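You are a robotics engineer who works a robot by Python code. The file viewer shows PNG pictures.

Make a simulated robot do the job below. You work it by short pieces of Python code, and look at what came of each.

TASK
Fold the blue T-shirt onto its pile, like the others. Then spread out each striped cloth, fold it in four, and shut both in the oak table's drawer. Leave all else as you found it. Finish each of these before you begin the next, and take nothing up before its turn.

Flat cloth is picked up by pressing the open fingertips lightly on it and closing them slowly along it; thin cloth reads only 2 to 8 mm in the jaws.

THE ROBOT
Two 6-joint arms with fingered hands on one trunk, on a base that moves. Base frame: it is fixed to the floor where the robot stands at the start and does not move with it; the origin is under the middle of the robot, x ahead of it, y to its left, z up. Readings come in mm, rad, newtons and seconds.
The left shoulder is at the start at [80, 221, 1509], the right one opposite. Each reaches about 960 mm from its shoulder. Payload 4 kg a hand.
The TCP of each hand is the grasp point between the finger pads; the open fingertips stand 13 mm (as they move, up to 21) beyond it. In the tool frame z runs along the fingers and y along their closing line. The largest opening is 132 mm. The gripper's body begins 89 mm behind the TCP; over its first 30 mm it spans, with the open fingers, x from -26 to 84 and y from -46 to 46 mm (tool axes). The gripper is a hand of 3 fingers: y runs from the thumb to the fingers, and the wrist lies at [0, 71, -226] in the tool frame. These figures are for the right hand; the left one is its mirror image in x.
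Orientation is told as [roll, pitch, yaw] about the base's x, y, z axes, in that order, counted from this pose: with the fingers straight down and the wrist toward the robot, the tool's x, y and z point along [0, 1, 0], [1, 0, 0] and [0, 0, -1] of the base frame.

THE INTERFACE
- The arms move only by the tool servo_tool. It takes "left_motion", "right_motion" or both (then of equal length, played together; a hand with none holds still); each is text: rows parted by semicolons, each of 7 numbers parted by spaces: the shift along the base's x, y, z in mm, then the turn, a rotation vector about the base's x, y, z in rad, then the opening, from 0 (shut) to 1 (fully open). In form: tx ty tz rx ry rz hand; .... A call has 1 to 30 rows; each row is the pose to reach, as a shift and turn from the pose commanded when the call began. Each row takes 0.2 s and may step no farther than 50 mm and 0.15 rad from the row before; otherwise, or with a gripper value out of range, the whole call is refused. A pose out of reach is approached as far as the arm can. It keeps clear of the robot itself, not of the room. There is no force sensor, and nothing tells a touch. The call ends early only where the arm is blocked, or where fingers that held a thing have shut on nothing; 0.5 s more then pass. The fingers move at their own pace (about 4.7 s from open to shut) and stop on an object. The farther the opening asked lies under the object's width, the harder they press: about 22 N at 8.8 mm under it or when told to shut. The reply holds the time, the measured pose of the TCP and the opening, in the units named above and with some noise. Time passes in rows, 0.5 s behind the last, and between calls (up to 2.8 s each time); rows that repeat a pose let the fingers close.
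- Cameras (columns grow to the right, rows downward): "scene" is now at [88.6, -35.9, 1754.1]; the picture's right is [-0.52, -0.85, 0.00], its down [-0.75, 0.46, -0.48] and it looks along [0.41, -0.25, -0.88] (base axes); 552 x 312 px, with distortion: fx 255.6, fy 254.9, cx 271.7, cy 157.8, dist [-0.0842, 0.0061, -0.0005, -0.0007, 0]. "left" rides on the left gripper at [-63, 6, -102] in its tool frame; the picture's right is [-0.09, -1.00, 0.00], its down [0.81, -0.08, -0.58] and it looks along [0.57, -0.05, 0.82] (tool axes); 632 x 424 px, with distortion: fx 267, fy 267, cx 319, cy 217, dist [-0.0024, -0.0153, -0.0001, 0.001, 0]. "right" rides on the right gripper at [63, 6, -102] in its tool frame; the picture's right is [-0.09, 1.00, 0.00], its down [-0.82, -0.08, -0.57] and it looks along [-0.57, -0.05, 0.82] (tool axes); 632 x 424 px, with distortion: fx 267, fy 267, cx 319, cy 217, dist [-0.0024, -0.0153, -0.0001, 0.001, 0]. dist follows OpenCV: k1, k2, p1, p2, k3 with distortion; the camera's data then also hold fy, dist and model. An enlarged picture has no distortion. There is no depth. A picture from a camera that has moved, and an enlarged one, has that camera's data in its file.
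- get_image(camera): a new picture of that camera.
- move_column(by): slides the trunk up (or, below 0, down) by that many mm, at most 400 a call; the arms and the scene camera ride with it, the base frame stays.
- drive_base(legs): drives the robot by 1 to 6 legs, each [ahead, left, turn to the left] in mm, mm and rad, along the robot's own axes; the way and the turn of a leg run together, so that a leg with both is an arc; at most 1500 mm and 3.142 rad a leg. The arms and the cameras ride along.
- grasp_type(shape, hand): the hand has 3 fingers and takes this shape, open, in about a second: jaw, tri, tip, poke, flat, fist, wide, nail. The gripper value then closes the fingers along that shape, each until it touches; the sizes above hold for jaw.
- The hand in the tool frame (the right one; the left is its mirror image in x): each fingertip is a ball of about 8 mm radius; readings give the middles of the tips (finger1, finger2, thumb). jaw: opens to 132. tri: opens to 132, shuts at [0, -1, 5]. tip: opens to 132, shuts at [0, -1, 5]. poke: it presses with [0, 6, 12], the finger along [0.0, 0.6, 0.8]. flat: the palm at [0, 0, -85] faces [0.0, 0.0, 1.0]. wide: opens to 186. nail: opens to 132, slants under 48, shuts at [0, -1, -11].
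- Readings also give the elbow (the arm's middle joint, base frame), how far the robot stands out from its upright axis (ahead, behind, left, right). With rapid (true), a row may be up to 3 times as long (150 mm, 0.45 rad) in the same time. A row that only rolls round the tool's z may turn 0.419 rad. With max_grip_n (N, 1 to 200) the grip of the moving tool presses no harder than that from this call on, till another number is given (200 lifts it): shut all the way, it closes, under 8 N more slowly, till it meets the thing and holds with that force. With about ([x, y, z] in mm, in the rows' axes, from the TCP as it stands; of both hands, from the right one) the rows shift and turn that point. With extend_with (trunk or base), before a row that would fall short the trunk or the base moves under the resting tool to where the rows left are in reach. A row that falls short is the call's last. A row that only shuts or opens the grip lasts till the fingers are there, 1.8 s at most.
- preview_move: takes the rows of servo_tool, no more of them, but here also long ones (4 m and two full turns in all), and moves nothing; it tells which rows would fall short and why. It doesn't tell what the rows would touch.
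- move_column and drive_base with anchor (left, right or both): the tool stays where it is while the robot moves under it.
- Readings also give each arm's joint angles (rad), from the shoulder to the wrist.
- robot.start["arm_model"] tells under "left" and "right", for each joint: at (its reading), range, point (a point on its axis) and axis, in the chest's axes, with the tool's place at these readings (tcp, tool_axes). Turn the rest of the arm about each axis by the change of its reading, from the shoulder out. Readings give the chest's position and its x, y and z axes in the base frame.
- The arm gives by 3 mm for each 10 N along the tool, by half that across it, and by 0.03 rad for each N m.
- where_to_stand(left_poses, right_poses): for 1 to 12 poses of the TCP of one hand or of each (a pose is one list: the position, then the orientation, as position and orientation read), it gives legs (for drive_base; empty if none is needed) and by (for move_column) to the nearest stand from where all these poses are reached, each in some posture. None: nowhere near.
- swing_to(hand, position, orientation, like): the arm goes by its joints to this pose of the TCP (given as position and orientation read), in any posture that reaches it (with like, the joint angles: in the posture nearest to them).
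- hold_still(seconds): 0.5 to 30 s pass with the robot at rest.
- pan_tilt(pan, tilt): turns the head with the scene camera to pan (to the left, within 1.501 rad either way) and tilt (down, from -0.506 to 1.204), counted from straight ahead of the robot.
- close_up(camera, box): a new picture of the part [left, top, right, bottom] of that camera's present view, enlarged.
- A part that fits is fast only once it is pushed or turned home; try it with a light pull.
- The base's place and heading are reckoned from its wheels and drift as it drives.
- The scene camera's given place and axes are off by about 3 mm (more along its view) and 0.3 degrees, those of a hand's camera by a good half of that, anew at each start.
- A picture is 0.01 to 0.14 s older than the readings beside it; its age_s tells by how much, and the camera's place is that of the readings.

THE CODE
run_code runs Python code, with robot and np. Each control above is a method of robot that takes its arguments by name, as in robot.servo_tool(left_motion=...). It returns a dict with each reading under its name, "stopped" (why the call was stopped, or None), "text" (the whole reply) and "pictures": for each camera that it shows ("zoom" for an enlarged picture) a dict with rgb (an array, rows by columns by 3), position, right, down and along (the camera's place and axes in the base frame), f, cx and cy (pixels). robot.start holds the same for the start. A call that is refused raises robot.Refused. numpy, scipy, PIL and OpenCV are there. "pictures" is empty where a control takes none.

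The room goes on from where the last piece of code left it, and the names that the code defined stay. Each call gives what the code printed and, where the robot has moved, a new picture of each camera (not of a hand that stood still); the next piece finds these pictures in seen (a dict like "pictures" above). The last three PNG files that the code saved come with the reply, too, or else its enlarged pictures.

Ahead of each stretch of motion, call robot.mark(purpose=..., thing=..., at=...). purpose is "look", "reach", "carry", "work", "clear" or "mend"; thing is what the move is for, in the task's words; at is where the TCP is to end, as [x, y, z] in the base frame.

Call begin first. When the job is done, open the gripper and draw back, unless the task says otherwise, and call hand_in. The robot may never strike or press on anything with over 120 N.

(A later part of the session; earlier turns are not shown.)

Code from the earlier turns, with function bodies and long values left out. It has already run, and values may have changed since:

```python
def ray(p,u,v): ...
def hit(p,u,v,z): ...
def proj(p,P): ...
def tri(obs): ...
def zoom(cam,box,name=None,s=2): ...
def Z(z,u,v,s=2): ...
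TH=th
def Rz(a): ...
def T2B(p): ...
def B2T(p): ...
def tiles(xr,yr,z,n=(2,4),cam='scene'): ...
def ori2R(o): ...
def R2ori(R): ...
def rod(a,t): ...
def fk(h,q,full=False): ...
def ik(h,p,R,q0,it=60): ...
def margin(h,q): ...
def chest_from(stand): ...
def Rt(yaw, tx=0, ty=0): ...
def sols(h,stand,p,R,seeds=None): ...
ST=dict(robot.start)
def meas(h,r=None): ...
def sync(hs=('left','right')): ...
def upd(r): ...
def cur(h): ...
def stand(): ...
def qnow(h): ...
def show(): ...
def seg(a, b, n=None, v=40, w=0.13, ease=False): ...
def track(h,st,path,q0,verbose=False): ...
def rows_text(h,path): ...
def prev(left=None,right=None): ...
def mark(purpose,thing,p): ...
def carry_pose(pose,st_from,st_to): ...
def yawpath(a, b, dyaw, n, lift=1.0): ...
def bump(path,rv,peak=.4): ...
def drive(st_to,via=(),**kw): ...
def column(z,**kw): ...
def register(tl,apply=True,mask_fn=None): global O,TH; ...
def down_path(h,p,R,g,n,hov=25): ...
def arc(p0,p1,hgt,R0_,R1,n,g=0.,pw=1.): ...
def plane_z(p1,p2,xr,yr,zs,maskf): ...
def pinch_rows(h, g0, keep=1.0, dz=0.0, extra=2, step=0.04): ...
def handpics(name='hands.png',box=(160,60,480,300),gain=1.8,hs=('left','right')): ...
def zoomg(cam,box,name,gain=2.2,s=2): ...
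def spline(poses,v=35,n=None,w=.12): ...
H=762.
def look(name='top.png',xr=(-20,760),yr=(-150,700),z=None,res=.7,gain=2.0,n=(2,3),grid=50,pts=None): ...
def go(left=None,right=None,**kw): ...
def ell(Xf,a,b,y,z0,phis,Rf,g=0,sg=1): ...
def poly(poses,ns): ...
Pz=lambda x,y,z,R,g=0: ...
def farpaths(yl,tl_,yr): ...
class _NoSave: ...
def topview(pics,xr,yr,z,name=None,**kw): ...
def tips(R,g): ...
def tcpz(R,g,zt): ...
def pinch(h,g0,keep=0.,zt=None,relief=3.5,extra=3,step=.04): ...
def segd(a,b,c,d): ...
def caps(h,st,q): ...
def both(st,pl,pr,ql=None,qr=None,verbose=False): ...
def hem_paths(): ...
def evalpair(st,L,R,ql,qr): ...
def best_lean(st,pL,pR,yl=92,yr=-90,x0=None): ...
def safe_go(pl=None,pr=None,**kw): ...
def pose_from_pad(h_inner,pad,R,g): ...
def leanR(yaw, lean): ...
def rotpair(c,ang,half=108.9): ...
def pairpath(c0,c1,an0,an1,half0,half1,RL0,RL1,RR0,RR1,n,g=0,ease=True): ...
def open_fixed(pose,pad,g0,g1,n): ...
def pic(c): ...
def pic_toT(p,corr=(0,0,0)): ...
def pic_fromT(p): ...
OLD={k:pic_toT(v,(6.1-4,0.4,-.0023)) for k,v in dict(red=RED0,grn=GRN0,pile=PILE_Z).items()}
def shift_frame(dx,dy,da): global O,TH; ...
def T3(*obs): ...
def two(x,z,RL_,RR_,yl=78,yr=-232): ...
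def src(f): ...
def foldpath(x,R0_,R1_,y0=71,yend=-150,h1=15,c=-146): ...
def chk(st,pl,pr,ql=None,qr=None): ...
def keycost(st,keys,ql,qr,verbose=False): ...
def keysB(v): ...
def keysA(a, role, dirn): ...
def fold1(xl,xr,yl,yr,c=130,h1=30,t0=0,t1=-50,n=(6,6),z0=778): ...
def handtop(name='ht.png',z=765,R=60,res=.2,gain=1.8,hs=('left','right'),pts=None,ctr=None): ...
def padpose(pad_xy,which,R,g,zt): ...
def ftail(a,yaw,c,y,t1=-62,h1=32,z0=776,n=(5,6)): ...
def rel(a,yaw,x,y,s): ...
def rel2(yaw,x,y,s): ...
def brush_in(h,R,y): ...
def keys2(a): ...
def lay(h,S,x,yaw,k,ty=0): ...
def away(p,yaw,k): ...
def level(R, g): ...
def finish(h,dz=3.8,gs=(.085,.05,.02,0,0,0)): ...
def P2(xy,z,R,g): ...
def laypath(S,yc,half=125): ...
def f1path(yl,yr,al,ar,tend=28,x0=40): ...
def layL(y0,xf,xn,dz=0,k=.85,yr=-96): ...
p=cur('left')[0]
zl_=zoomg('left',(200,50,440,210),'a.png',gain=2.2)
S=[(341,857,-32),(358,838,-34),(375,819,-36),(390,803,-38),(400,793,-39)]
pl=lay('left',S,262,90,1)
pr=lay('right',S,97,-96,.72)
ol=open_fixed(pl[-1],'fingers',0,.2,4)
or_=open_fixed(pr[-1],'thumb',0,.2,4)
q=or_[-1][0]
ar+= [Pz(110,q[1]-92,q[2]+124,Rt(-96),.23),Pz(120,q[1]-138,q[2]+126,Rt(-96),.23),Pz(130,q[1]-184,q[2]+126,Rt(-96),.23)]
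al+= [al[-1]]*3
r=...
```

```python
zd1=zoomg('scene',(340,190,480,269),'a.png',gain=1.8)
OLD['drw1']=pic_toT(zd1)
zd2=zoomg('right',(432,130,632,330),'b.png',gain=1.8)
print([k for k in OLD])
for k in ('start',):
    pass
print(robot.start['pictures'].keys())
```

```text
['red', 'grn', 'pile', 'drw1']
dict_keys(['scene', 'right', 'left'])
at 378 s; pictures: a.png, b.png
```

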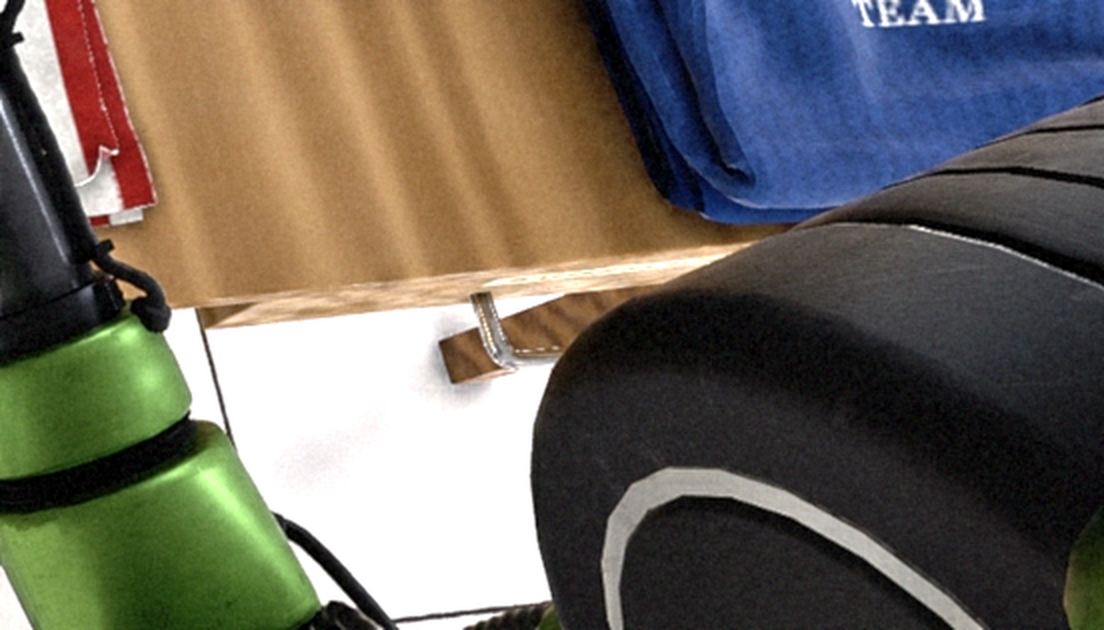

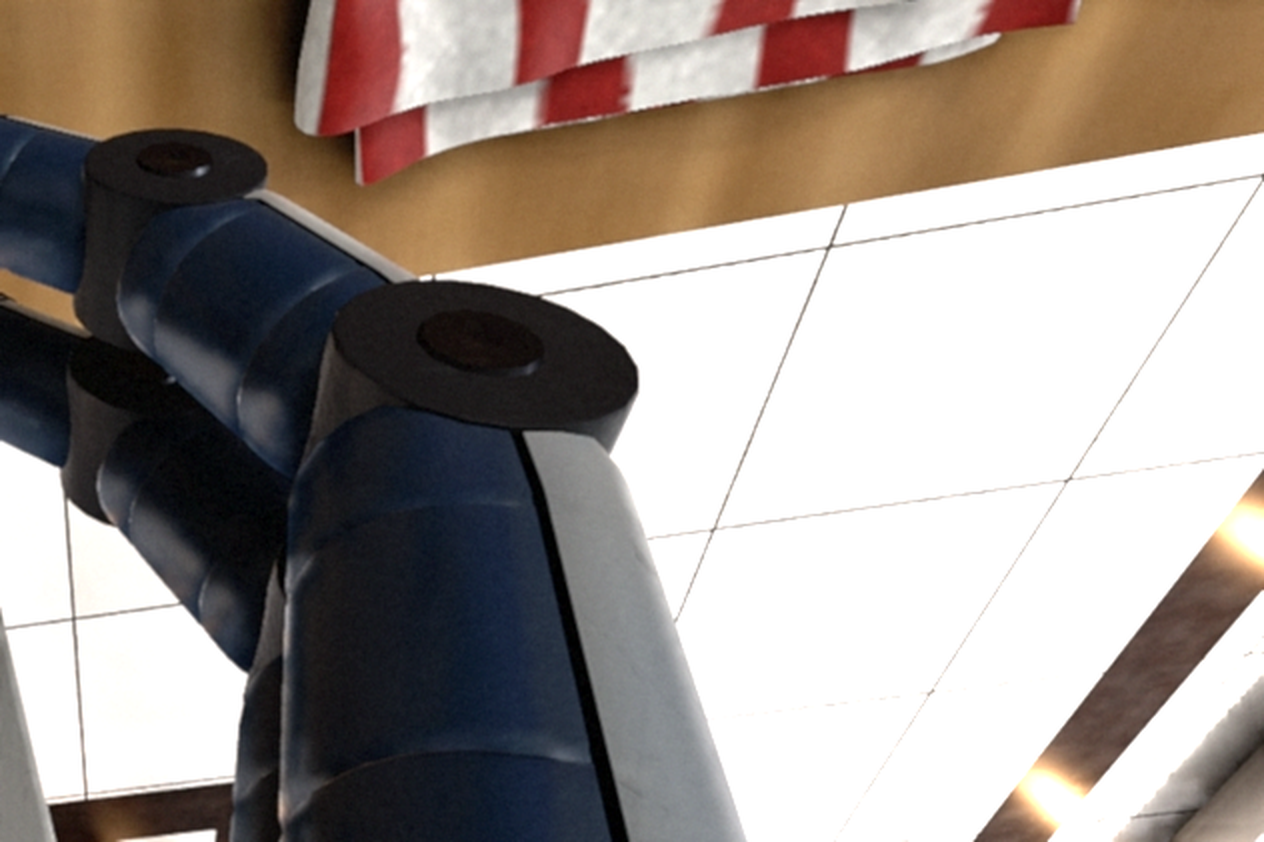

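```python
print('start stand in T',B2T(np.array([0,0,0.])).round(), np.degrees(-TH))
topview([pic('right'),pic('left')],(-1600,0),(-1100,700),0,'fl.png',res=2.0,grid=200,gain=1.2)
t=robot.preview_move(right_motion='0 0 1 0 0 0 0.23')['text']; print(t[:500])
print({k:(v if k!='text' and k!='pictures' else None) for k,v in robot.start.items() if k not in('arm_model',)}.keys())
```

```text
start stand in T [-649. -209.    0.] 21.023004486764346
every row is in reach
right fingertips at the last pose, as now bent (base frame): [[875.0, 80.0, 920.0], [854.0, 91.0, 920.0], [886.0, 127.0, 921.0]]
dict_keys(['stopped', 'text', 'time', 'left_position', 'left_orientation', 'left_grip_width', 'left_shape', 'left_fingertips', 'left_joint angles', 'left_elbow', 'right_position', 'right_orientation', 'right_grip_width', 'right_shape', 'right_fingertips', 'right_joint angles', 'right_elbow', 'trunk travel left (down, up)', 'robot x, y, heading', 'stands out', 'chest position', 'chest axes', 'head pan, tilt', 'pictures'])
at 378 s; pictures: scene, fl.png
```

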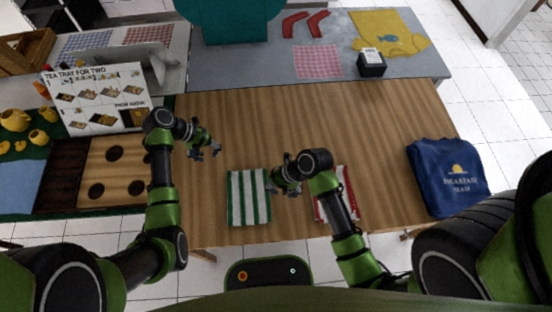

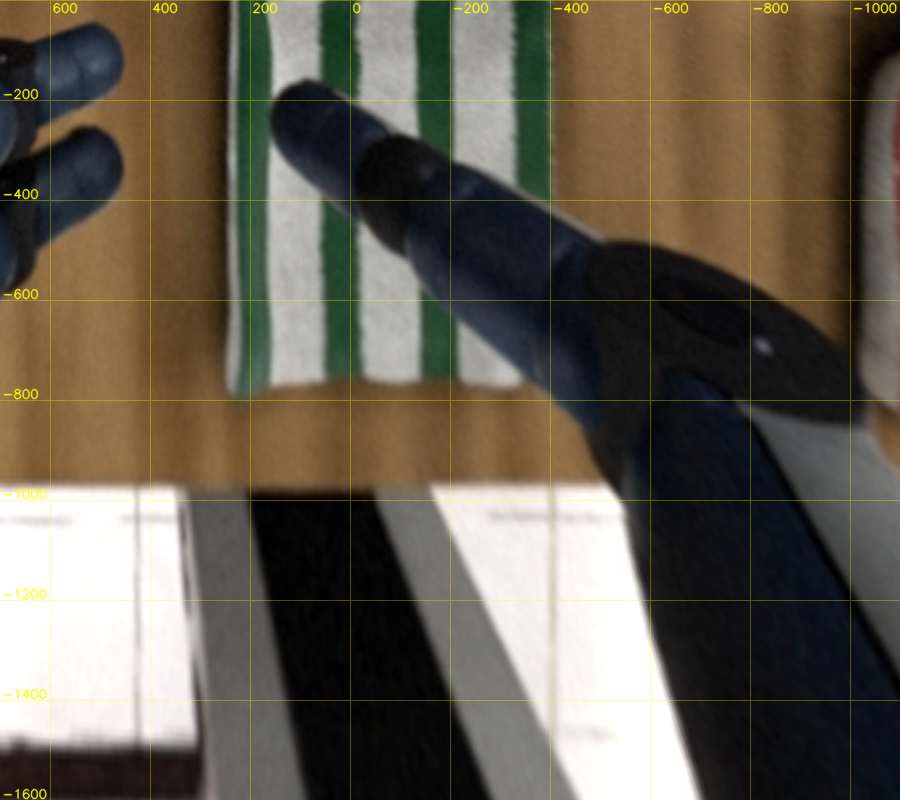

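```python
print(robot.start['stands out'], robot.start['trunk travel left (down, up)'], robot.start['chest position'])
topview([pic('right')],(-2000,-200),(-1100,700),0,'fl.png',res=2.5,grid=200,gain=1.2)
for st in [(-660,-200,0,1300),(-660,-200,0,1400),(-700,-200,0,1330),(-660,-250,0,1330)]:
    for tilt in (-50,-65,-80):
        R=Rt(0,0,tilt); c=carry_pose(cur('right'),stand(),(st[0],st[1],0,st[3]))
        pa=seg(c,Pz(-160,-372,730,R),16)+seg(Pz(-160,-372,730,R),Pz(-30,-372,690,R),4)+seg(Pz(-30,-372,690,R),Pz(-380,-372,690,R),10)
        print(st,tilt,track('right',st,pa,qnow('right')))
```

```text
[520.0, 290.0, 320.0, 470.0] [-762.0, 78.0] [2.7, -1.6, 1509.2]
(-660, -200, 0, 1300) -50 {'margin': array([1.3 , 0.38, 0.46, 2.24, 0.29, 1.11]), 'err': np.float64(0.0), 'elbow_z': 924, 'dq': np.float64(0.17), 'q': array([-0.57, -0.77,  2.11, -0.1 , -1.19,  0.6 ])}
(-660, -200, 0, 1300) -65 {'margin': array([0.82, 0.34, 0.55, 2.26, 0.41, 1.11]), 'err': np.float64(0.0), 'elbow_z': 924, 'dq': np.float64(0.44), 'q': array([-1.05, -0.81,  1.99, -0.45, -1.  ,  1.26])}
(-660, -200, 0, 1300) -80 {'margin': array([0.13, 0.4 , 0.54, 2.04, 0.48, 0.97]), 'err': np.float64(0.0), 'elbow_z': 924, 'dq': np.float64(0.68), 'q': array([-1.74, -0.76,  1.81, -0.72, -1.28,  2.04])}
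(-660, -200, 0, 1400) -50 {'margin': array([1.3 , 0.5 , 0.58, 2.24, 0.41, 1.12]), 'err': np.float64(0.0), 'elbow_z': 1024, 'dq': np.float64(0.18), 'q': array([-0.57, -0.65,  1.75, -0.11, -0.95,  0.63])}
(-660, -200, 0, 1400) -65 {'margin': array([0.81, 0.49, 0.57, 2.26, 0.48, 1.12]), 'err': np.float64(0.0), 'elbow_z': 1024, 'dq': np.float64(0.46), 'q': array([-1.05, -0.66,  1.6 , -0.54, -0.79,  1.41])}
(-660, -200, 0, 1400) -80 {'margin': array([0.13, 0.58, 0.56, 1.83, 0.5 , 0.78]), 'err': np.float64(0.0), 'elbow_z': 1024, 'dq': np.float64(0.68), 'q': array([-1.74, -0.57,  1.37, -0.79, -1.1 ,  2.22])}
(-700, -200, 0, 1330) -50 {'margin': array([1.47, 0.5 , 0.57, 2.24, 0.32, 1.12]), 'err': np.float64(0.0), 'elbow_z': 954, 'dq': np.float64(0.17), 'q': array([-0.39, -0.65,  1.98, -0.07, -1.16,  0.42])}
(-700, -200, 0, 1330) -65 {'margin': array([1.25, 0.44, 0.56, 2.26, 0.43, 1.11]), 'err': np.float64(0.0), 'elbow_z': 954, 'dq': np.float64(0.24), 'q': array([-0.62, -0.71,  1.87, -0.34, -0.82,  0.81])}
(-700, -200, 0, 1330) -80 {'margin': array([0.88, 0.46, 0.56, 1.99, 0.48, 1.1 ]), 'err': np.float64(0.0), 'elbow_z': 954, 'dq': np.float64(0.38), 'q': array([-0.98, -0.69,  1.68, -0.87, -0.77,  1.56])}
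(-660, -250, 0, 1330) -50 {'margin': array([0.95, 0.49, 0.57, 2.25, 0.35, 1.11]), 'err': np.float64(0.0), 'elbow_z': 954, 'dq': np.float64(0.2), 'q': array([-0.92, -0.66,  1.98, -0.15, -1.22,  0.96])}
(-660, -250, 0, 1330) -65 {'margin': array([0.57, 0.49, 0.56, 2.27, 0.45, 1.1 ]), 'err': np.float64(0.0), 'elbow_z': 954, 'dq': np.float64(0.3), 'q': array([-1.3 , -0.67,  1.85, -0.47, -1.11,  1.49])}
(-660, -250, 0, 1330) -80 {'margin': array([0.21, 0.55, 0.55, 2.05, 0.49, 1.03]), 'err': np.float64(0.0), 'elbow_z': 954, 'dq': np.float64(0.35), 'q': array([-1.65, -0.6 ,  1.66, -0.74, -1.23,  1.97])}
at 378 s; pictures: fl.png
```

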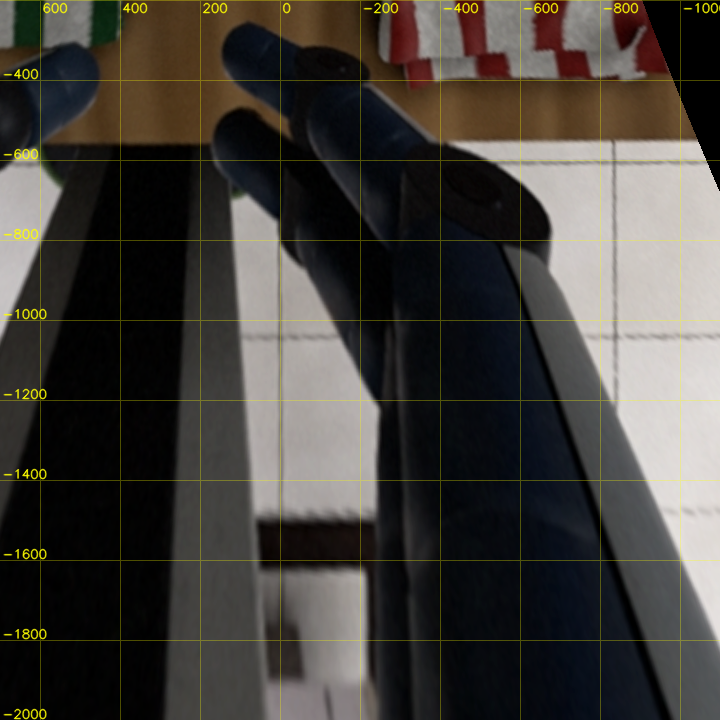

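```python
mark('reach',"oak table's drawer",(-40,-372,690))
r=drive((-700,-165,0)); print(r['stopped']); show()
tl=tiles((-50,760),(-700,720),H,(3,4)); register(tl,False)
zd2=zoomg('scene',(230,60,410,162),'a.png',gain=1.8)
```

```text
legs [[-461.39, -443.088, -0.005]]
None
left meas [-168.6   -1.   929.5] cmd [-168.6   -1.   929.5] z [ 0.   -0.08 -1.  ] yaw 90 w 31.1 q [ 0.09  0.18  1.56  0.8  -1.75  1.63] tips [[-12.0, 23.1, 4.7], [11.6, 22.4, 5.1], [0.2, -23.9, 3.9]]
right meas [-328.8 -248.8  924.2] cmd [-328.8 -248.8  924.2] z [-0.01 -0.   -1.  ] yaw -97 w 30.3 q [-0.26 -0.23  2.02  0.64 -1.51  1.99] tips [[12.0, 22.2, 5.0], [-12.1, 22.9, 4.7], [-0.5, -23.6, 4.4]]
stand [-697.63 -170.47   -0.   1489.8 ] t 382.4
reg [4.31, 1.4957, -0.0023] 133 67 45 med [np.float64(0.0), np.float64(1.9), np.float64(-1.7)] 0.65
at 382 s; pictures: scene, right, left, a.png
```

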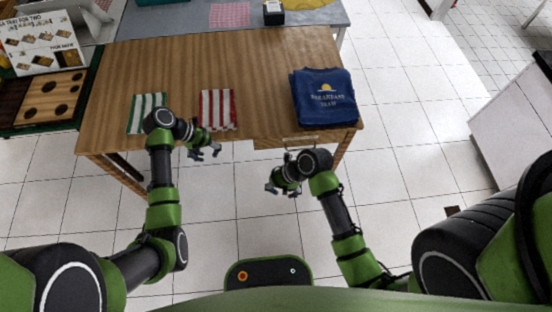

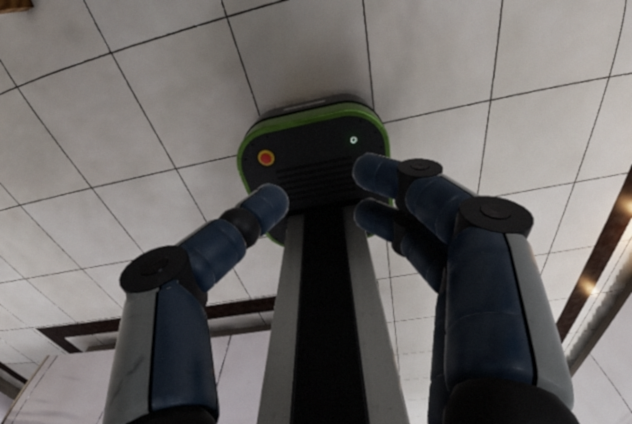

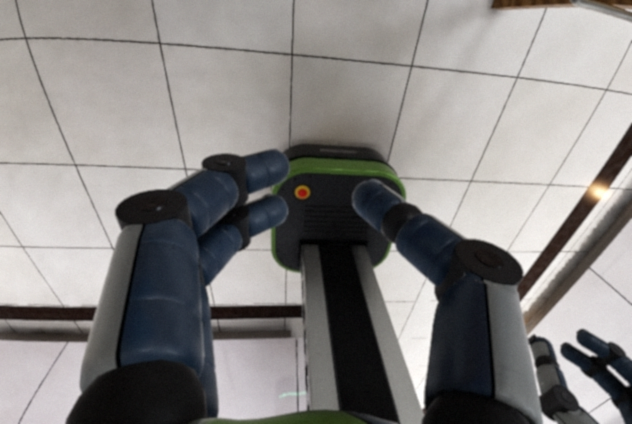

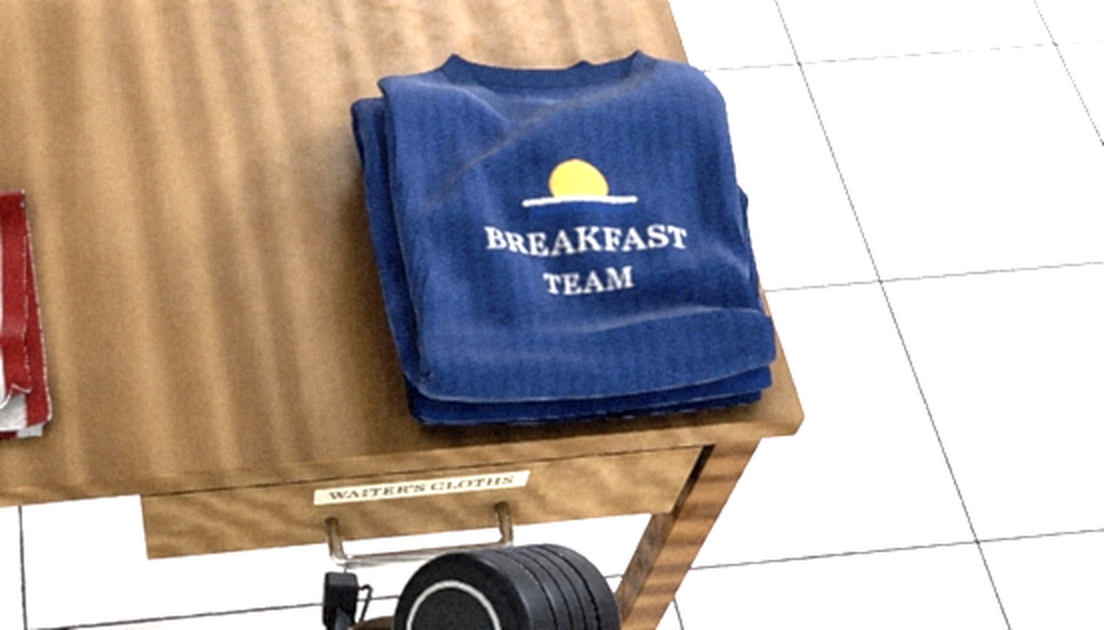

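```python
z1=pic_fromT(OLD['drw1'])
print('front BL',T3(Z(z1,207,329),Z(zd2,148,558)))
print('elbow L',T3(Z(z1,502,358),Z(zd2,340,562)))
def onX(z,u,v,X):
    o,d=ray(*Z(z,u,v)); o2=B2T(o); d2=B2T(o+d)-o2; return (o2+d2*(X-o2[0])/d2[0]).round(1)
for nm,(u,v) in dict(BL=(148,558),TL=(141,496),BR=(672,513),TR=(701,446),postL=(331,521),postR=(502,507),edgeTop=(140,478),corner=(804,420)).items(): print(nm,onX(zd2,u,v,0),onX(zd2,u,v,10))
zd3=zoomg('scene',(275,128,335,162),'a.png',gain=1.8)
```

```text
front BL (array([   2.6, -153.8,  632.5]), array([0.1, 0.1]))
elbow L (array([ -33.2, -308. ,  661.4]), array([0.3, 0.3]))
BL [   0.  -153.9  637.2] [  10.  -153.6  619.1]
TL [   0.  -154.6  736.2] [  10.  -154.3  719.8]
BR [   0.  -595.9  632.6] [  10.  -602.8  614.4]
TR [   0.  -592.7  736.4] [  10.  -599.6  720. ]
postL [   0.  -304.6  671.2] [  10.  -306.7  653.6]
postR [   0.  -445.4  668.8] [  10.  -449.8  651.2]
edgeTop [   0.  -155.6  762.3] [  10.  -155.2  746.2]
corner [   0.  -666.7  761.2] [  10.  -674.8  745.1]
at 382 s; pictures: a.png
```

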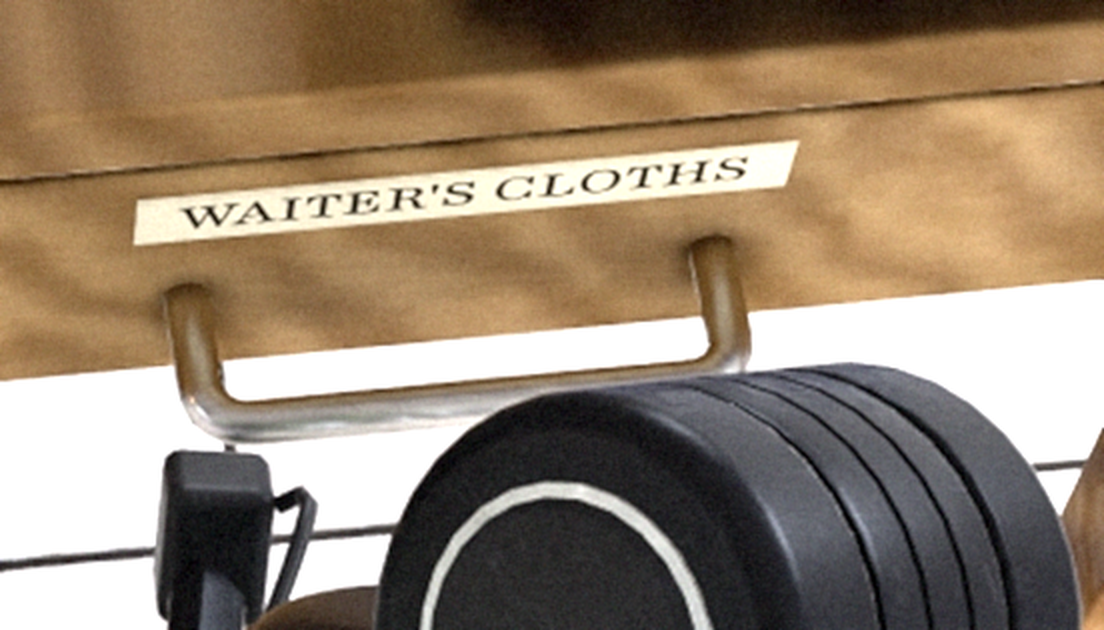

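```python
Rh=Rt(0,0,-78)
column(1335)
b=cur('right')
pr=spline([b,Pz(-230,-330,735,Rt(-45,0,-42),.3),Pz(-120,-375,678,Rh,.3),Pz(-85,-375,668,Rh,.3)],n=18)
full=pr+seg(pr[-1],Pz(-25,-375,664,Rh),3)+seg(Pz(-25,-375,664,Rh),Pz(-390,-375,664,Rh),12)
both(stand(),[cur('left')]*len(full),full,qnow('left'),qnow('right'))
r=safe_go(None,pr)
if r: print(r['stopped']); show()
zr_=zoomg('right',(120,20,520,288),'a.png',gain=2.2)
zs_=zoomg('scene',(255,85,365,147),'b.png',gain=1.8)
```

```text
left err 0.0 margin [1.78 1.34 1.01 2.07 0.26 1.37] |q6|min 1.74 dq 0.0 elbow z 974 elbow |y| behind None
   right err 0.0 margin [1.29 0.45 0.55 2.   0.48 1.14] |q6|min 0.33 dq 0.56 elbow z 958 elbow |y| behind 234
   clear 179 at 0 of 33
None
left meas [-167.8   -0.5  774.2] cmd [-167.4   -0.4  775. ] z [ 0.   -0.08 -1.  ] yaw 90 w 31.1 q [ 0.09  0.18  1.56  0.8  -1.75  1.62] tips [[-12.0, 23.1, 4.7], [11.6, 22.4, 5.1], [0.2, -23.9, 3.9]]
right meas [ -84.9 -375.5  667. ] cmd [ -85. -375.  668.] z [ 0.98 -0.   -0.21] yaw 0 w 39.6 q [-0.05 -0.02  1.16 -0.07 -0.48  0.1 ] tips [[11.9, 27.7, 4.7], [-12.1, 27.7, 4.8], [-0.8, -29.7, 4.2]]
stand [-696.41 -170.     -0.   1335.1 ] t 388.9
at 389 s; pictures: scene, right, left, a.png, b.png
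```

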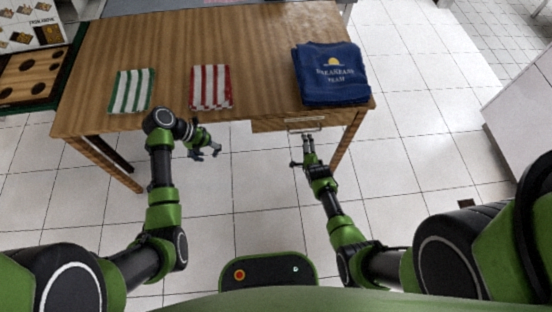

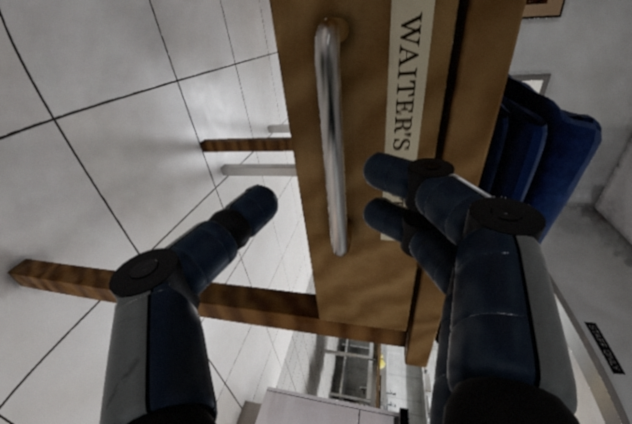

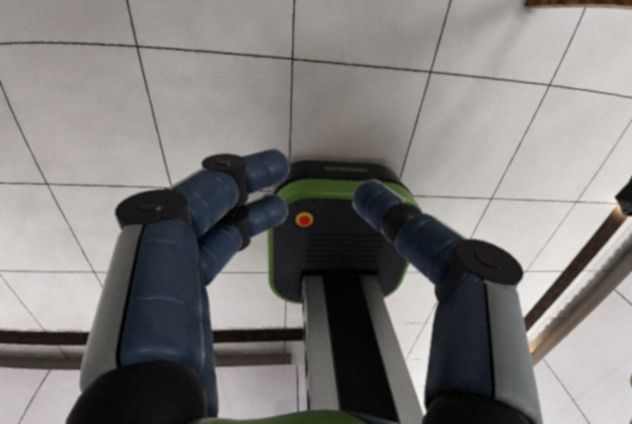

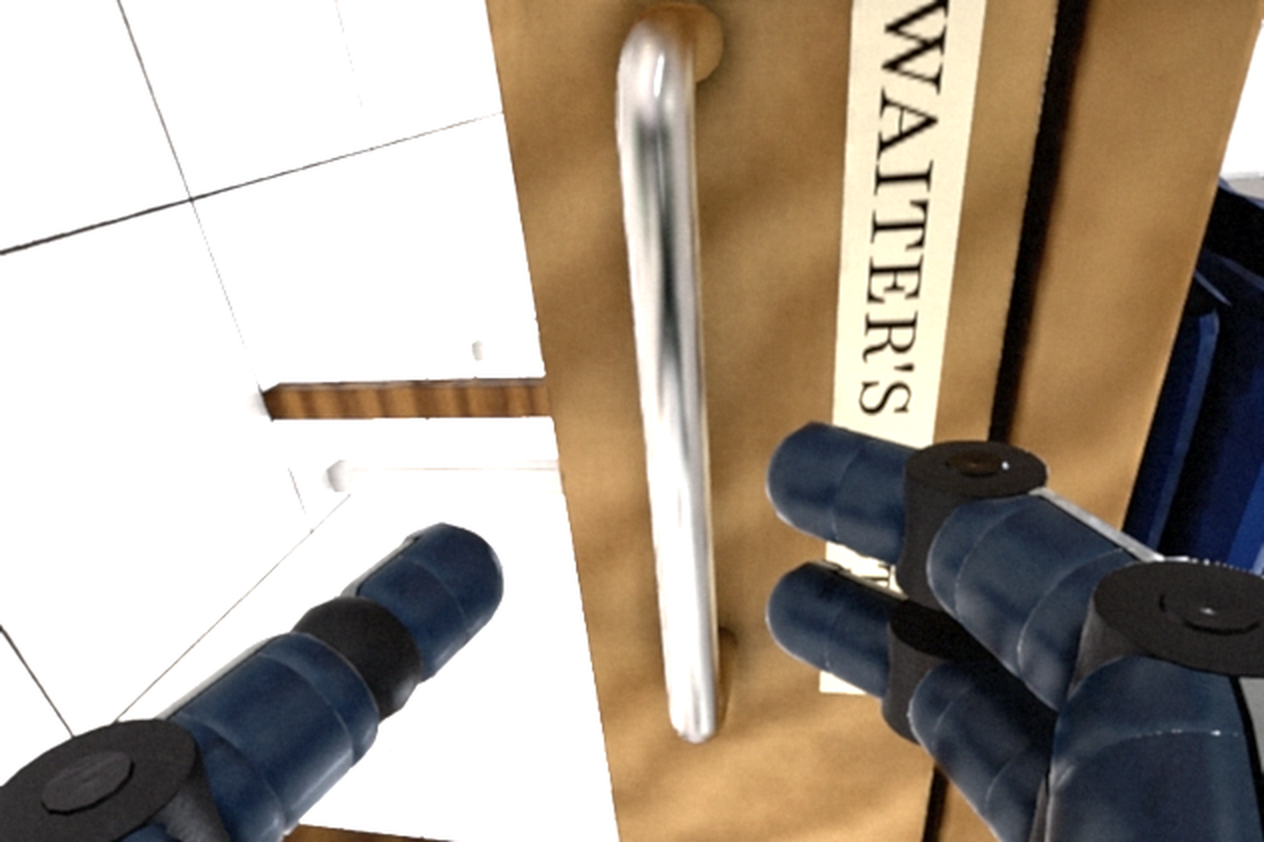

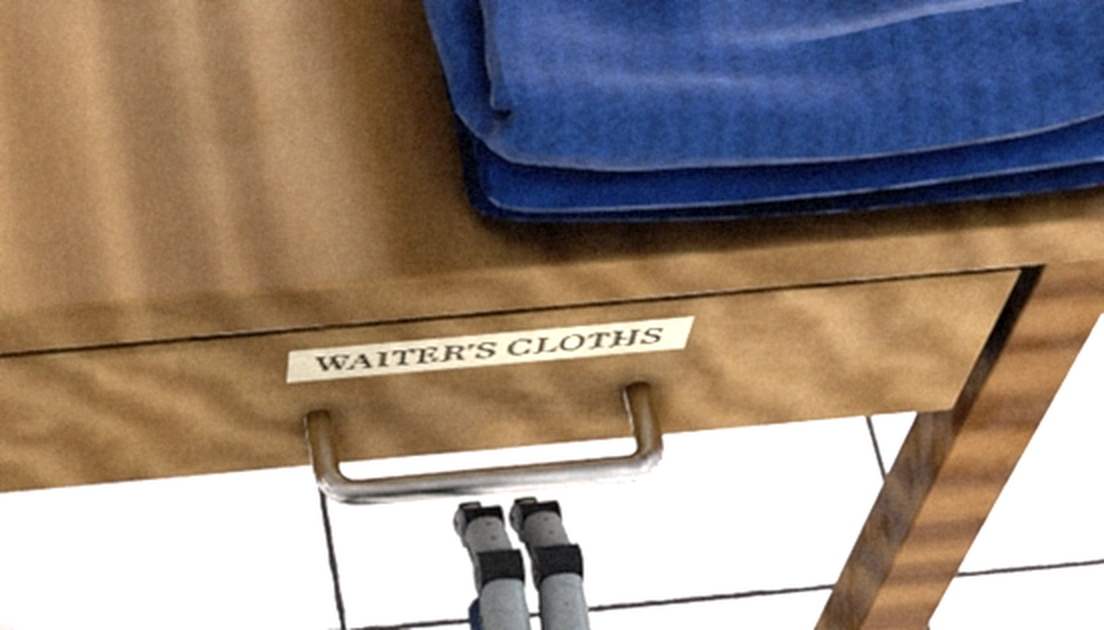

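```python
print('elbowL',T3(Z(zr_,655,68),Z(zs_,330,486)),'elbowR',T3(Z(zr_,692,720),Z(zs_,648,459)))
print('label BR',T3(Z(zr_,820,690),Z(zs_,685,348)),'W',T3(Z(zr_,940,20),Z(zs_,322,358)),'postL',T3(Z(zr_,682,42),Z(zs_,317,416)))
for (u,v) in((665,300),(678,520)): print(onX(zr_,u,v,-36),onX(zr_,u,v,-40))
```

```text
elbowL (array([ -30.9, -311.5,  665.3]), array([4.5, 4.5])) elbowR (array([ -34.7, -445.8,  666.6]), array([2.5, 2.5]))
label BR (array([   0.3, -463.3,  696.6]), array([2.4, 2.4])) W (array([   3.8, -309.9,  710.1]), array([4.3, 4.3])) postL (array([   6.2, -309.8,  663.9]), array([3.5, 3.5]))
[ -36.  -349.5  666.1] [ -40.  -348.5  666.9]
[ -36.  -392.9  665.8] [ -40.  -390.7  666.6]
at 389 s; pictures: none, as the robot has not moved
```

```python
b=cur('right')
pr=[Pz(-62,-376,667,Rh,.26),Pz(-42,-377,665.5,Rh,.22),Pz(-29,-377,664.5,Rh,.2),Pz(-23,-377,663.5,Rh,.2)]+[Pz(-23,-377,663.5,Rh,g) for g in(.14,.08,.02,0,0)]
r=safe_go(None,pr,max_grip_n=30); print(r['stopped']); show()
mark('work',"oak table's drawer",(-350,-377,664))
pr=[Pz(x,-377,664,Rh,0) for x in(-28,-34,-42,-52,-64,-78,-94)]
r=safe_go(None,pr); print(r['stopped']); show()
zs_=zoomg('scene',(235,85,375,175),'b.png',gain=1.8)
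```

```text
None
left meas [-167.4   -0.5  773.9] cmd [-167.4   -0.4  775. ] z [ 0.   -0.08 -1.  ] yaw 90 w 31.1 q [ 0.09  0.18  1.56  0.8  -1.75  1.62] tips [[-12.0, 23.1, 4.7], [11.6, 22.4, 5.1], [0.2, -23.9, 3.9]]
right meas [ -22.5 -377.6  661.2] cmd [ -23.  -377.   663.5] z [ 0.98 -0.   -0.21] yaw 0 w 0.0 q [-0.04  0.18  0.9  -0.06 -0.42  0.09] tips [[12.0, 2.2, 3.6], [-12.1, 2.3, 4.5], [0.0, -2.2, 2.3]]
stand [-695.62 -170.12   -0.   1335.  ] t 392.7
None
left meas [-167.6   -0.5  774.1] cmd [-167.4   -0.4  775. ] z [ 0.   -0.08 -1.  ] yaw 90 w 31.1 q [ 0.09  0.18  1.56  0.8  -1.75  1.63] tips [[-12.0, 23.1, 4.7], [11.6, 22.4, 5.1], [0.2, -23.9, 3.9]]
right meas [ -91.9 -377.9  661.1] cmd [ -94. -377.  664.] z [ 0.98 -0.   -0.21] yaw 0 w 0.0 q [-0.05 -0.03  1.16 -0.06 -0.47  0.09] tips [[12.2, 0.5, 3.9], [-12.1, 2.3, 4.5], [0.5, -2.7, 2.7]]
stand [-695.26 -170.2    -0.   1335.  ] t 394.8
at 395 s; pictures: scene, right, b.png
```

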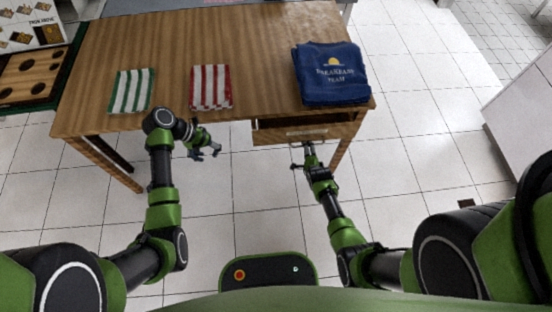

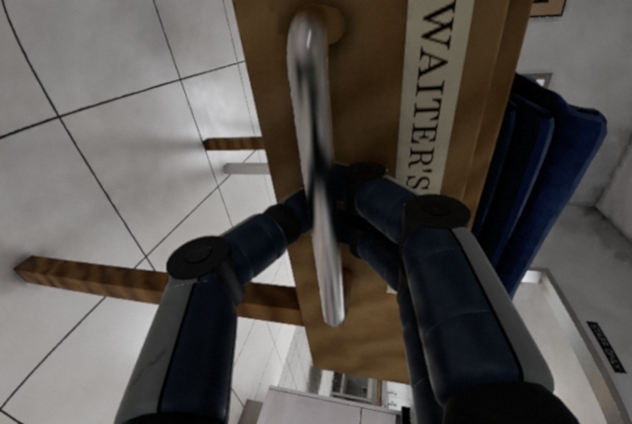

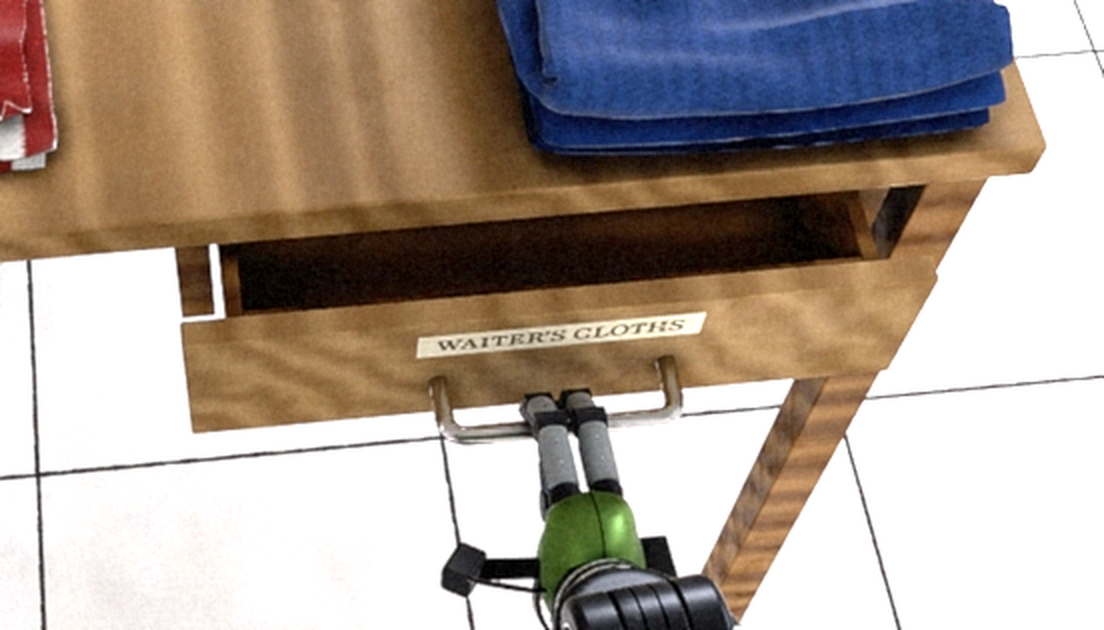

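```python
pr=[Pz(x,-377.3,663.5,Rh,0) for x in(-106,-124,-146,-168,-188,-204,-216,-224)]
r=safe_go(None,pr); print(r['stopped']); show()
zs_=zoomg('scene',(225,95,385,205),'b.png',gain=2.6)
```

```text
None
left meas [-167.6   -0.7  774.3] cmd [-167.4   -0.4  775. ] z [ 0.   -0.08 -1.  ] yaw 90 w 31.1 q [ 0.09  0.18  1.56  0.8  -1.75  1.63] tips [[-12.0, 23.1, 4.7], [11.6, 22.4, 5.1], [0.2, -23.9, 3.9]]
right meas [-221.2 -378.1  661.3] cmd [-224.  -377.3  663.5] z [ 0.98 -0.   -0.21] yaw -1 w 0.0 q [-0.08 -0.35  1.44 -0.11 -0.43  0.16] tips [[12.2, 0.5, 3.9], [-12.1, 2.3, 4.5], [0.5, -2.7, 2.7]]
stand [-696.05 -170.4    -0.   1335.  ] t 396.8
at 397 s; pictures: scene, right, b.png
```

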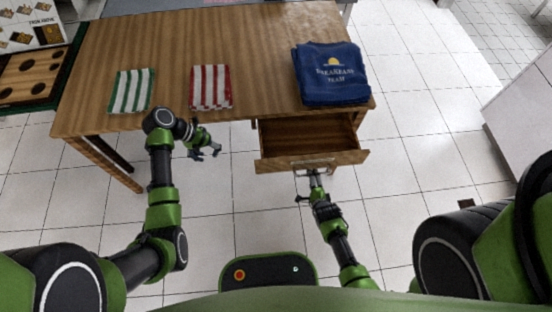

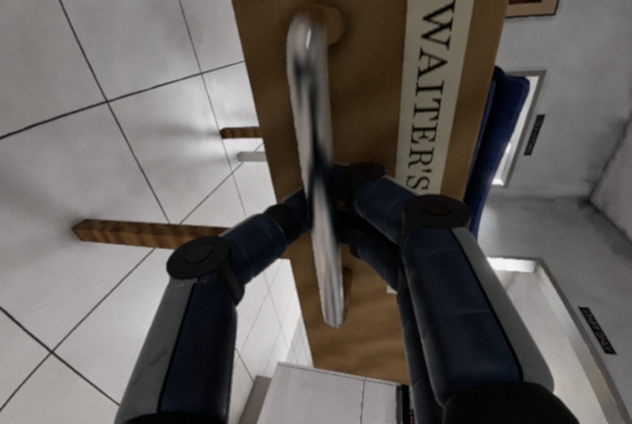

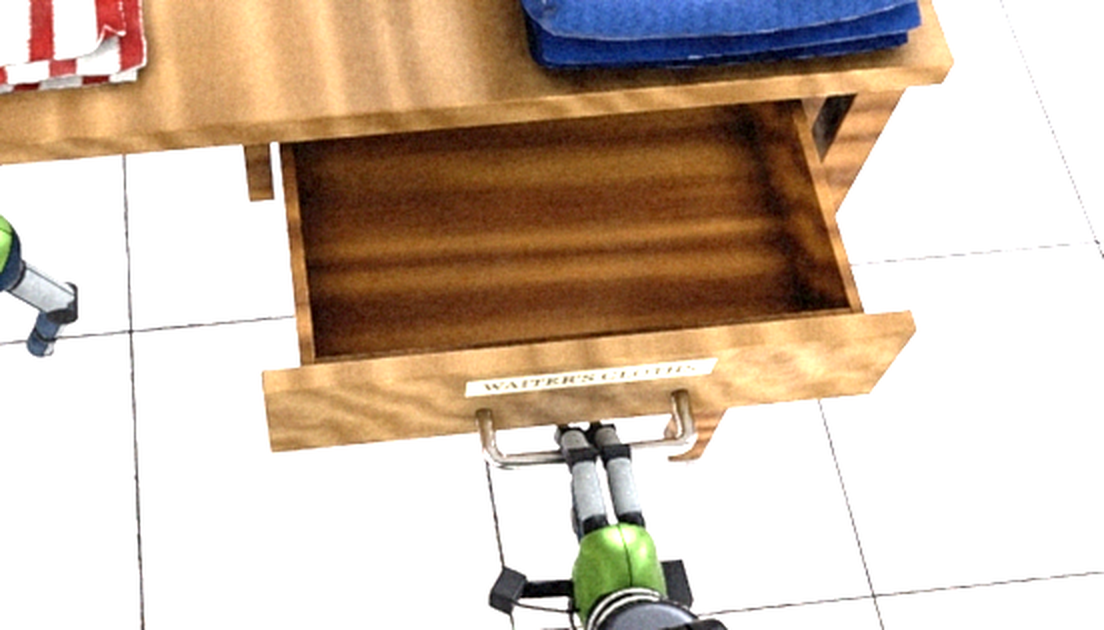

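```python
def meas(r,h): return B2T(np.array(r[h+'_position']))
x=-224
while x>-375:
    r=go(None,[Pz(x-10,-377.3,663.5,Rh,0),Pz(x-20,-377.3,663.5,Rh,0)]); x-=20
    m=meas(r,'right'); print(x,m.round(1),r['right_grip_width'],r['stopped'],np.round(r['right_fingertips'],1).tolist() if False else '')
    if m[0]-x>5.0 or r['right_grip_width']>1.5 or r['stopped']: break
show()
zs_=zoomg('scene',(225,95,405,235),'b.png',gain=2.4)
```

```text
Traceback (most recent call last):
  File "code185", line 4, in <module>
    r=go(None,[Pz(x-10,-377.3,663.5,Rh,0),Pz(x-20,-377.3,663.5,Rh,0)]); x-=20
  File "code35", line 5, in go
    r=_go(left,right,**kw)
  File "code7", line 64, in go
    bad=[h for h in P if np.linalg.norm(meas(h)[0]-CMD[h][0])>15]
                                        ~~~~^^^
TypeError: meas() missing 1 required positional argument: 'h'
at 398 s; pictures: scene, right
```

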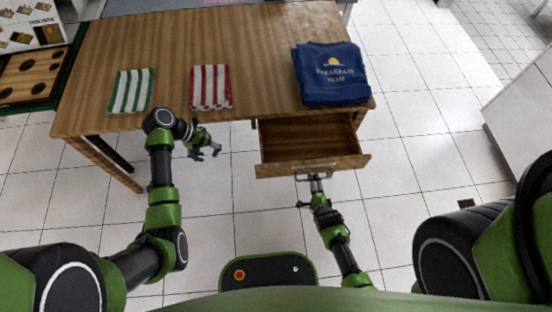

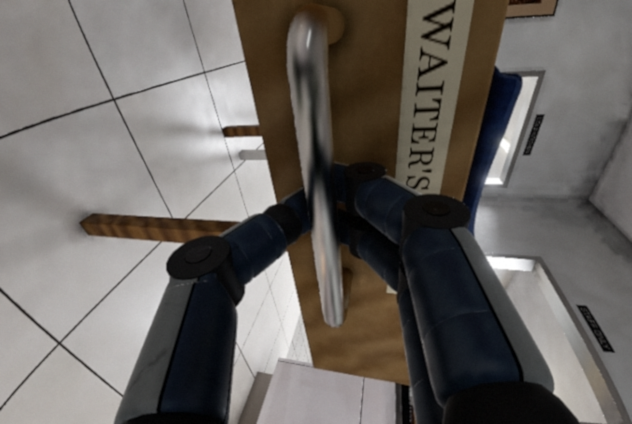

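```python
def meas(h,r=None):
    r=r or ST; return np.array(r[h+'_position'],float),ori2R(r[h+'_orientation'])
show()
x=cur('right')[0][0]; m=B2T(meas('right')[0])
while x>-370 and m[0]-x<5.0:
    r=go(None,[Pz(x-10,-377.3,663.5,Rh,0),Pz(x-20,-377.3,663.5,Rh,0)]); x-=20
    m=B2T(meas('right')[0]); print(round(x),m.round(1),r['right_grip_width'],r['stopped'],r['right_fingertips'])
    if r['right_grip_width']>1.5 or r['stopped']: break
show()
zs_=zoomg('scene',(225,95,405,235),'b.png',gain=2.4)
```

```text
left meas [-167.9   -0.7  774.3] cmd [-167.4   -0.4  775. ] z [ 0.   -0.08 -1.  ] yaw 90 w 31.1 q [ 0.09  0.18  1.56  0.8  -1.75  1.63] tips [[-12.0, 23.1, 4.7], [11.6, 22.4, 5.1], [0.2, -23.9, 3.9]]
right meas [-242.  -378.2  661.2] cmd [-244.  -377.3  663.5] z [ 0.98 -0.   -0.21] yaw 0 w 0.0 q [-0.08 -0.4   1.47 -0.13 -0.41  0.18] tips [[12.2, 0.5, 3.9], [-12.1, 2.3, 4.5], [0.5, -2.7, 2.7]]
stand [-696.36 -170.41   -0.   1335.  ] t 397.7
-264 [-261.8 -378.2  661.3] 0.0 None [[12.2, 0.5, 3.9], [-12.1, 2.3, 4.5], [0.5, -2.7, 2.7]]
-284 [-282.3 -378.2  661.3] 0.0 None [[12.2, 0.5, 3.9], [-12.1, 2.3, 4.5], [0.5, -2.7, 2.7]]
-304 [-301.9 -378.2  661.3] 0.0 None [[12.2, 0.5, 3.9], [-12.1, 2.3, 4.5], [0.5, -2.7, 2.7]]
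-324 [-321.4 -378.2  661.3] 0.0 None [[12.2, 0.5, 3.9], [-12.1, 2.3, 4.5], [0.5, -2.7, 2.7]]
-344 [-341.8 -378.2  661.2] 0.0 None [[12.2, 0.5, 3.9], [-12.1, 2.3, 4.5], [0.5, -2.7, 2.7]]
-364 [-362.2 -378.1  661.2] 0.0 None [[12.2, 0.5, 3.9], [-11.8, 1.0, 4.1], [0.5, -2.7, 2.7]]
-384 [-382.1 -377.4  661. ] 0.0 None [[12.2, 0.5, 3.9], [-11.6, 1.9, 3.8], [0.5, -2.7, 2.7]]
left meas [-167.6   -0.8  774.1] cmd [-167.4   -0.4  775. ] z [ 0.   -0.08 -1.  ] yaw 90 w 31.1 q [ 0.09  0.18  1.56  0.8  -1.75  1.62] tips [[-12.0, 23.1, 4.7], [11.6, 22.4, 5.1], [0.2, -23.9, 3.9]]
right meas [-382.1 -377.4  661. ] cmd [-384.  -377.3  663.5] z [ 0.98 -0.   -0.21] yaw 0 w 0.0 q [-0.45 -0.69  1.58 -0.79 -0.39  1.11] tips [[12.2, 0.5, 3.9], [-11.6, 1.9, 3.8], [0.5, -2.7, 2.7]]
stand [-696.57 -170.71   -0.   1335.  ] t 403.8
at 404 s; pictures: scene, right, b.png
```

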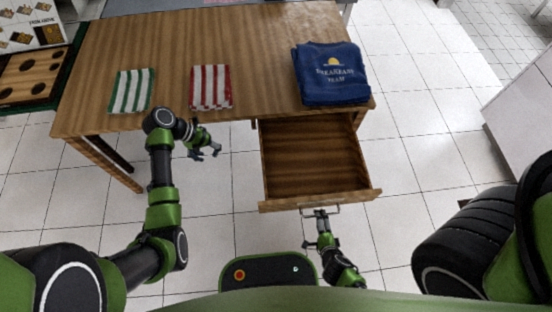

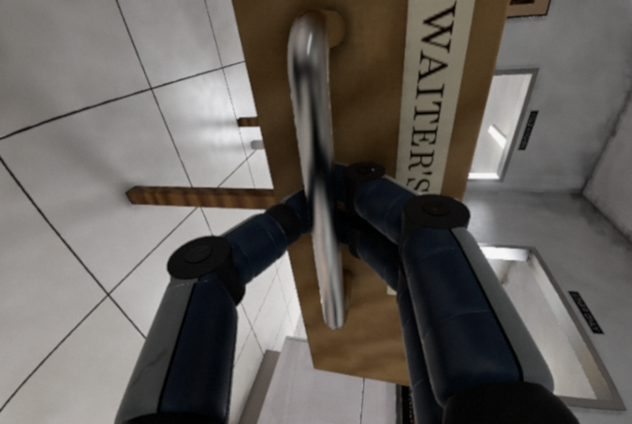

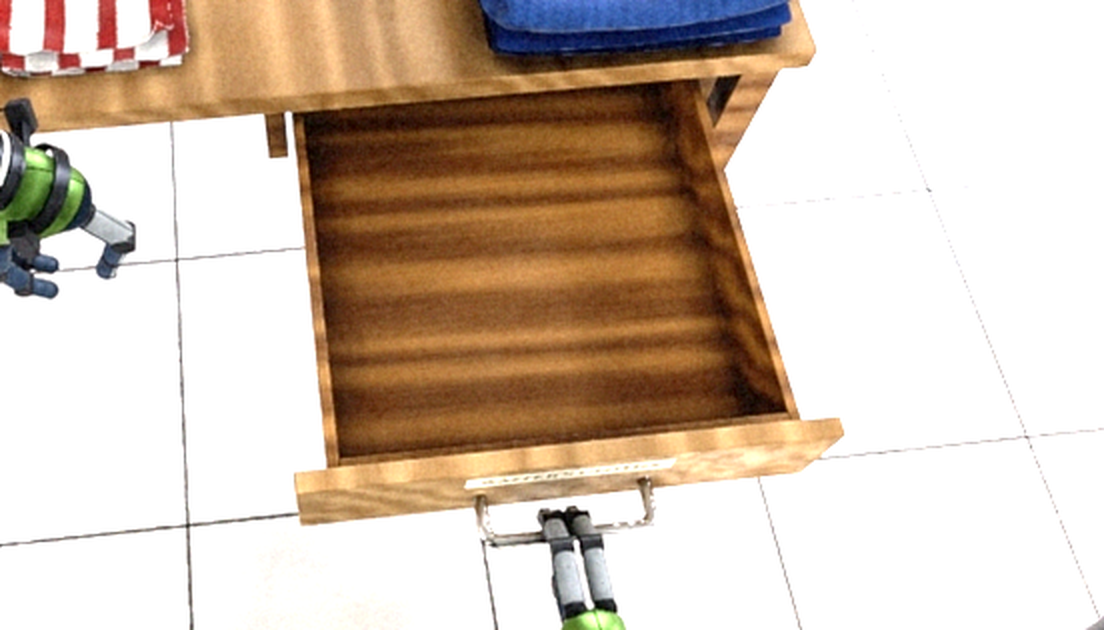

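```python
def onZ(z,u,v,Zz): return B2T(hit(*Z(z,u,v),Zz)).round(1)
def onY(z,u,v,Y):
    o,d=ray(*Z(z,u,v)); o2=B2T(o); d2=B2T(o+d)-o2; return (o2+d2*(Y-o2[1])/d2[1]).round(1)
print(B2T(np.array(zs_['position'])).round())
for nm,(u,v) in dict(Lout_far=(294,118),Lin_far=(304,118),Lout_near=(326,462),Lin_near=(339,462),frontTL=(294,474),frontTR=(840,420),frontTLn=(295,495)).items(): print(nm,onZ(zs_,u,v,725),onZ(zs_,u,v,735))
for nm,(u,v) in dict(Rin_top_near=(787,410),Rin_top_far=(698,85),Rfloor_mid=(706,280),Rfloor_far=(660,90),Rfloor_near=(738,400)).items(): print(nm,onY(zs_,u,v,-560),onY(zs_,u,v,-566))
zs2=zoomg('scene',(320,130,390,210),'b.png',gain=3.2)
```

```text
[-603. -177. 1578.]
Lout_far [   3.1 -182.8  725. ] [  -4.1 -182.7  735. ]
Lin_far [   2.1 -192.   725. ] [  -5.  -191.9  735. ]
Lout_near [-330.7 -182.1  725. ] [-333.9 -182.   735. ]
Lin_near [-331.8 -192.4  725. ] [-335.  -192.2  735. ]
frontTL [-337.9 -156.   725. ] [-341.  -156.2  735. ]
frontTR [-338.6 -599.8  725. ] [-341.7 -594.9  735. ]
frontTLn [-354.9 -155.4  725. ] [-357.9 -155.7  735. ]
Rin_top_near [-325.4 -560.   723.9] [-321.1 -566.   710.5]
Rin_top_far [  -8.6 -560.   739. ] [   0.7 -566.   725.8]
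Rfloor_mid [-159.8 -560.   633.7] [-152.8 -566.   618.9]
Rfloor_far [  51.9 -560.   650.4] [  62.2 -566.   635.9]
Rfloor_near [-281.3 -560.   631. ] [-276.2 -566.   616.2]
at 404 s; pictures: b.png
```

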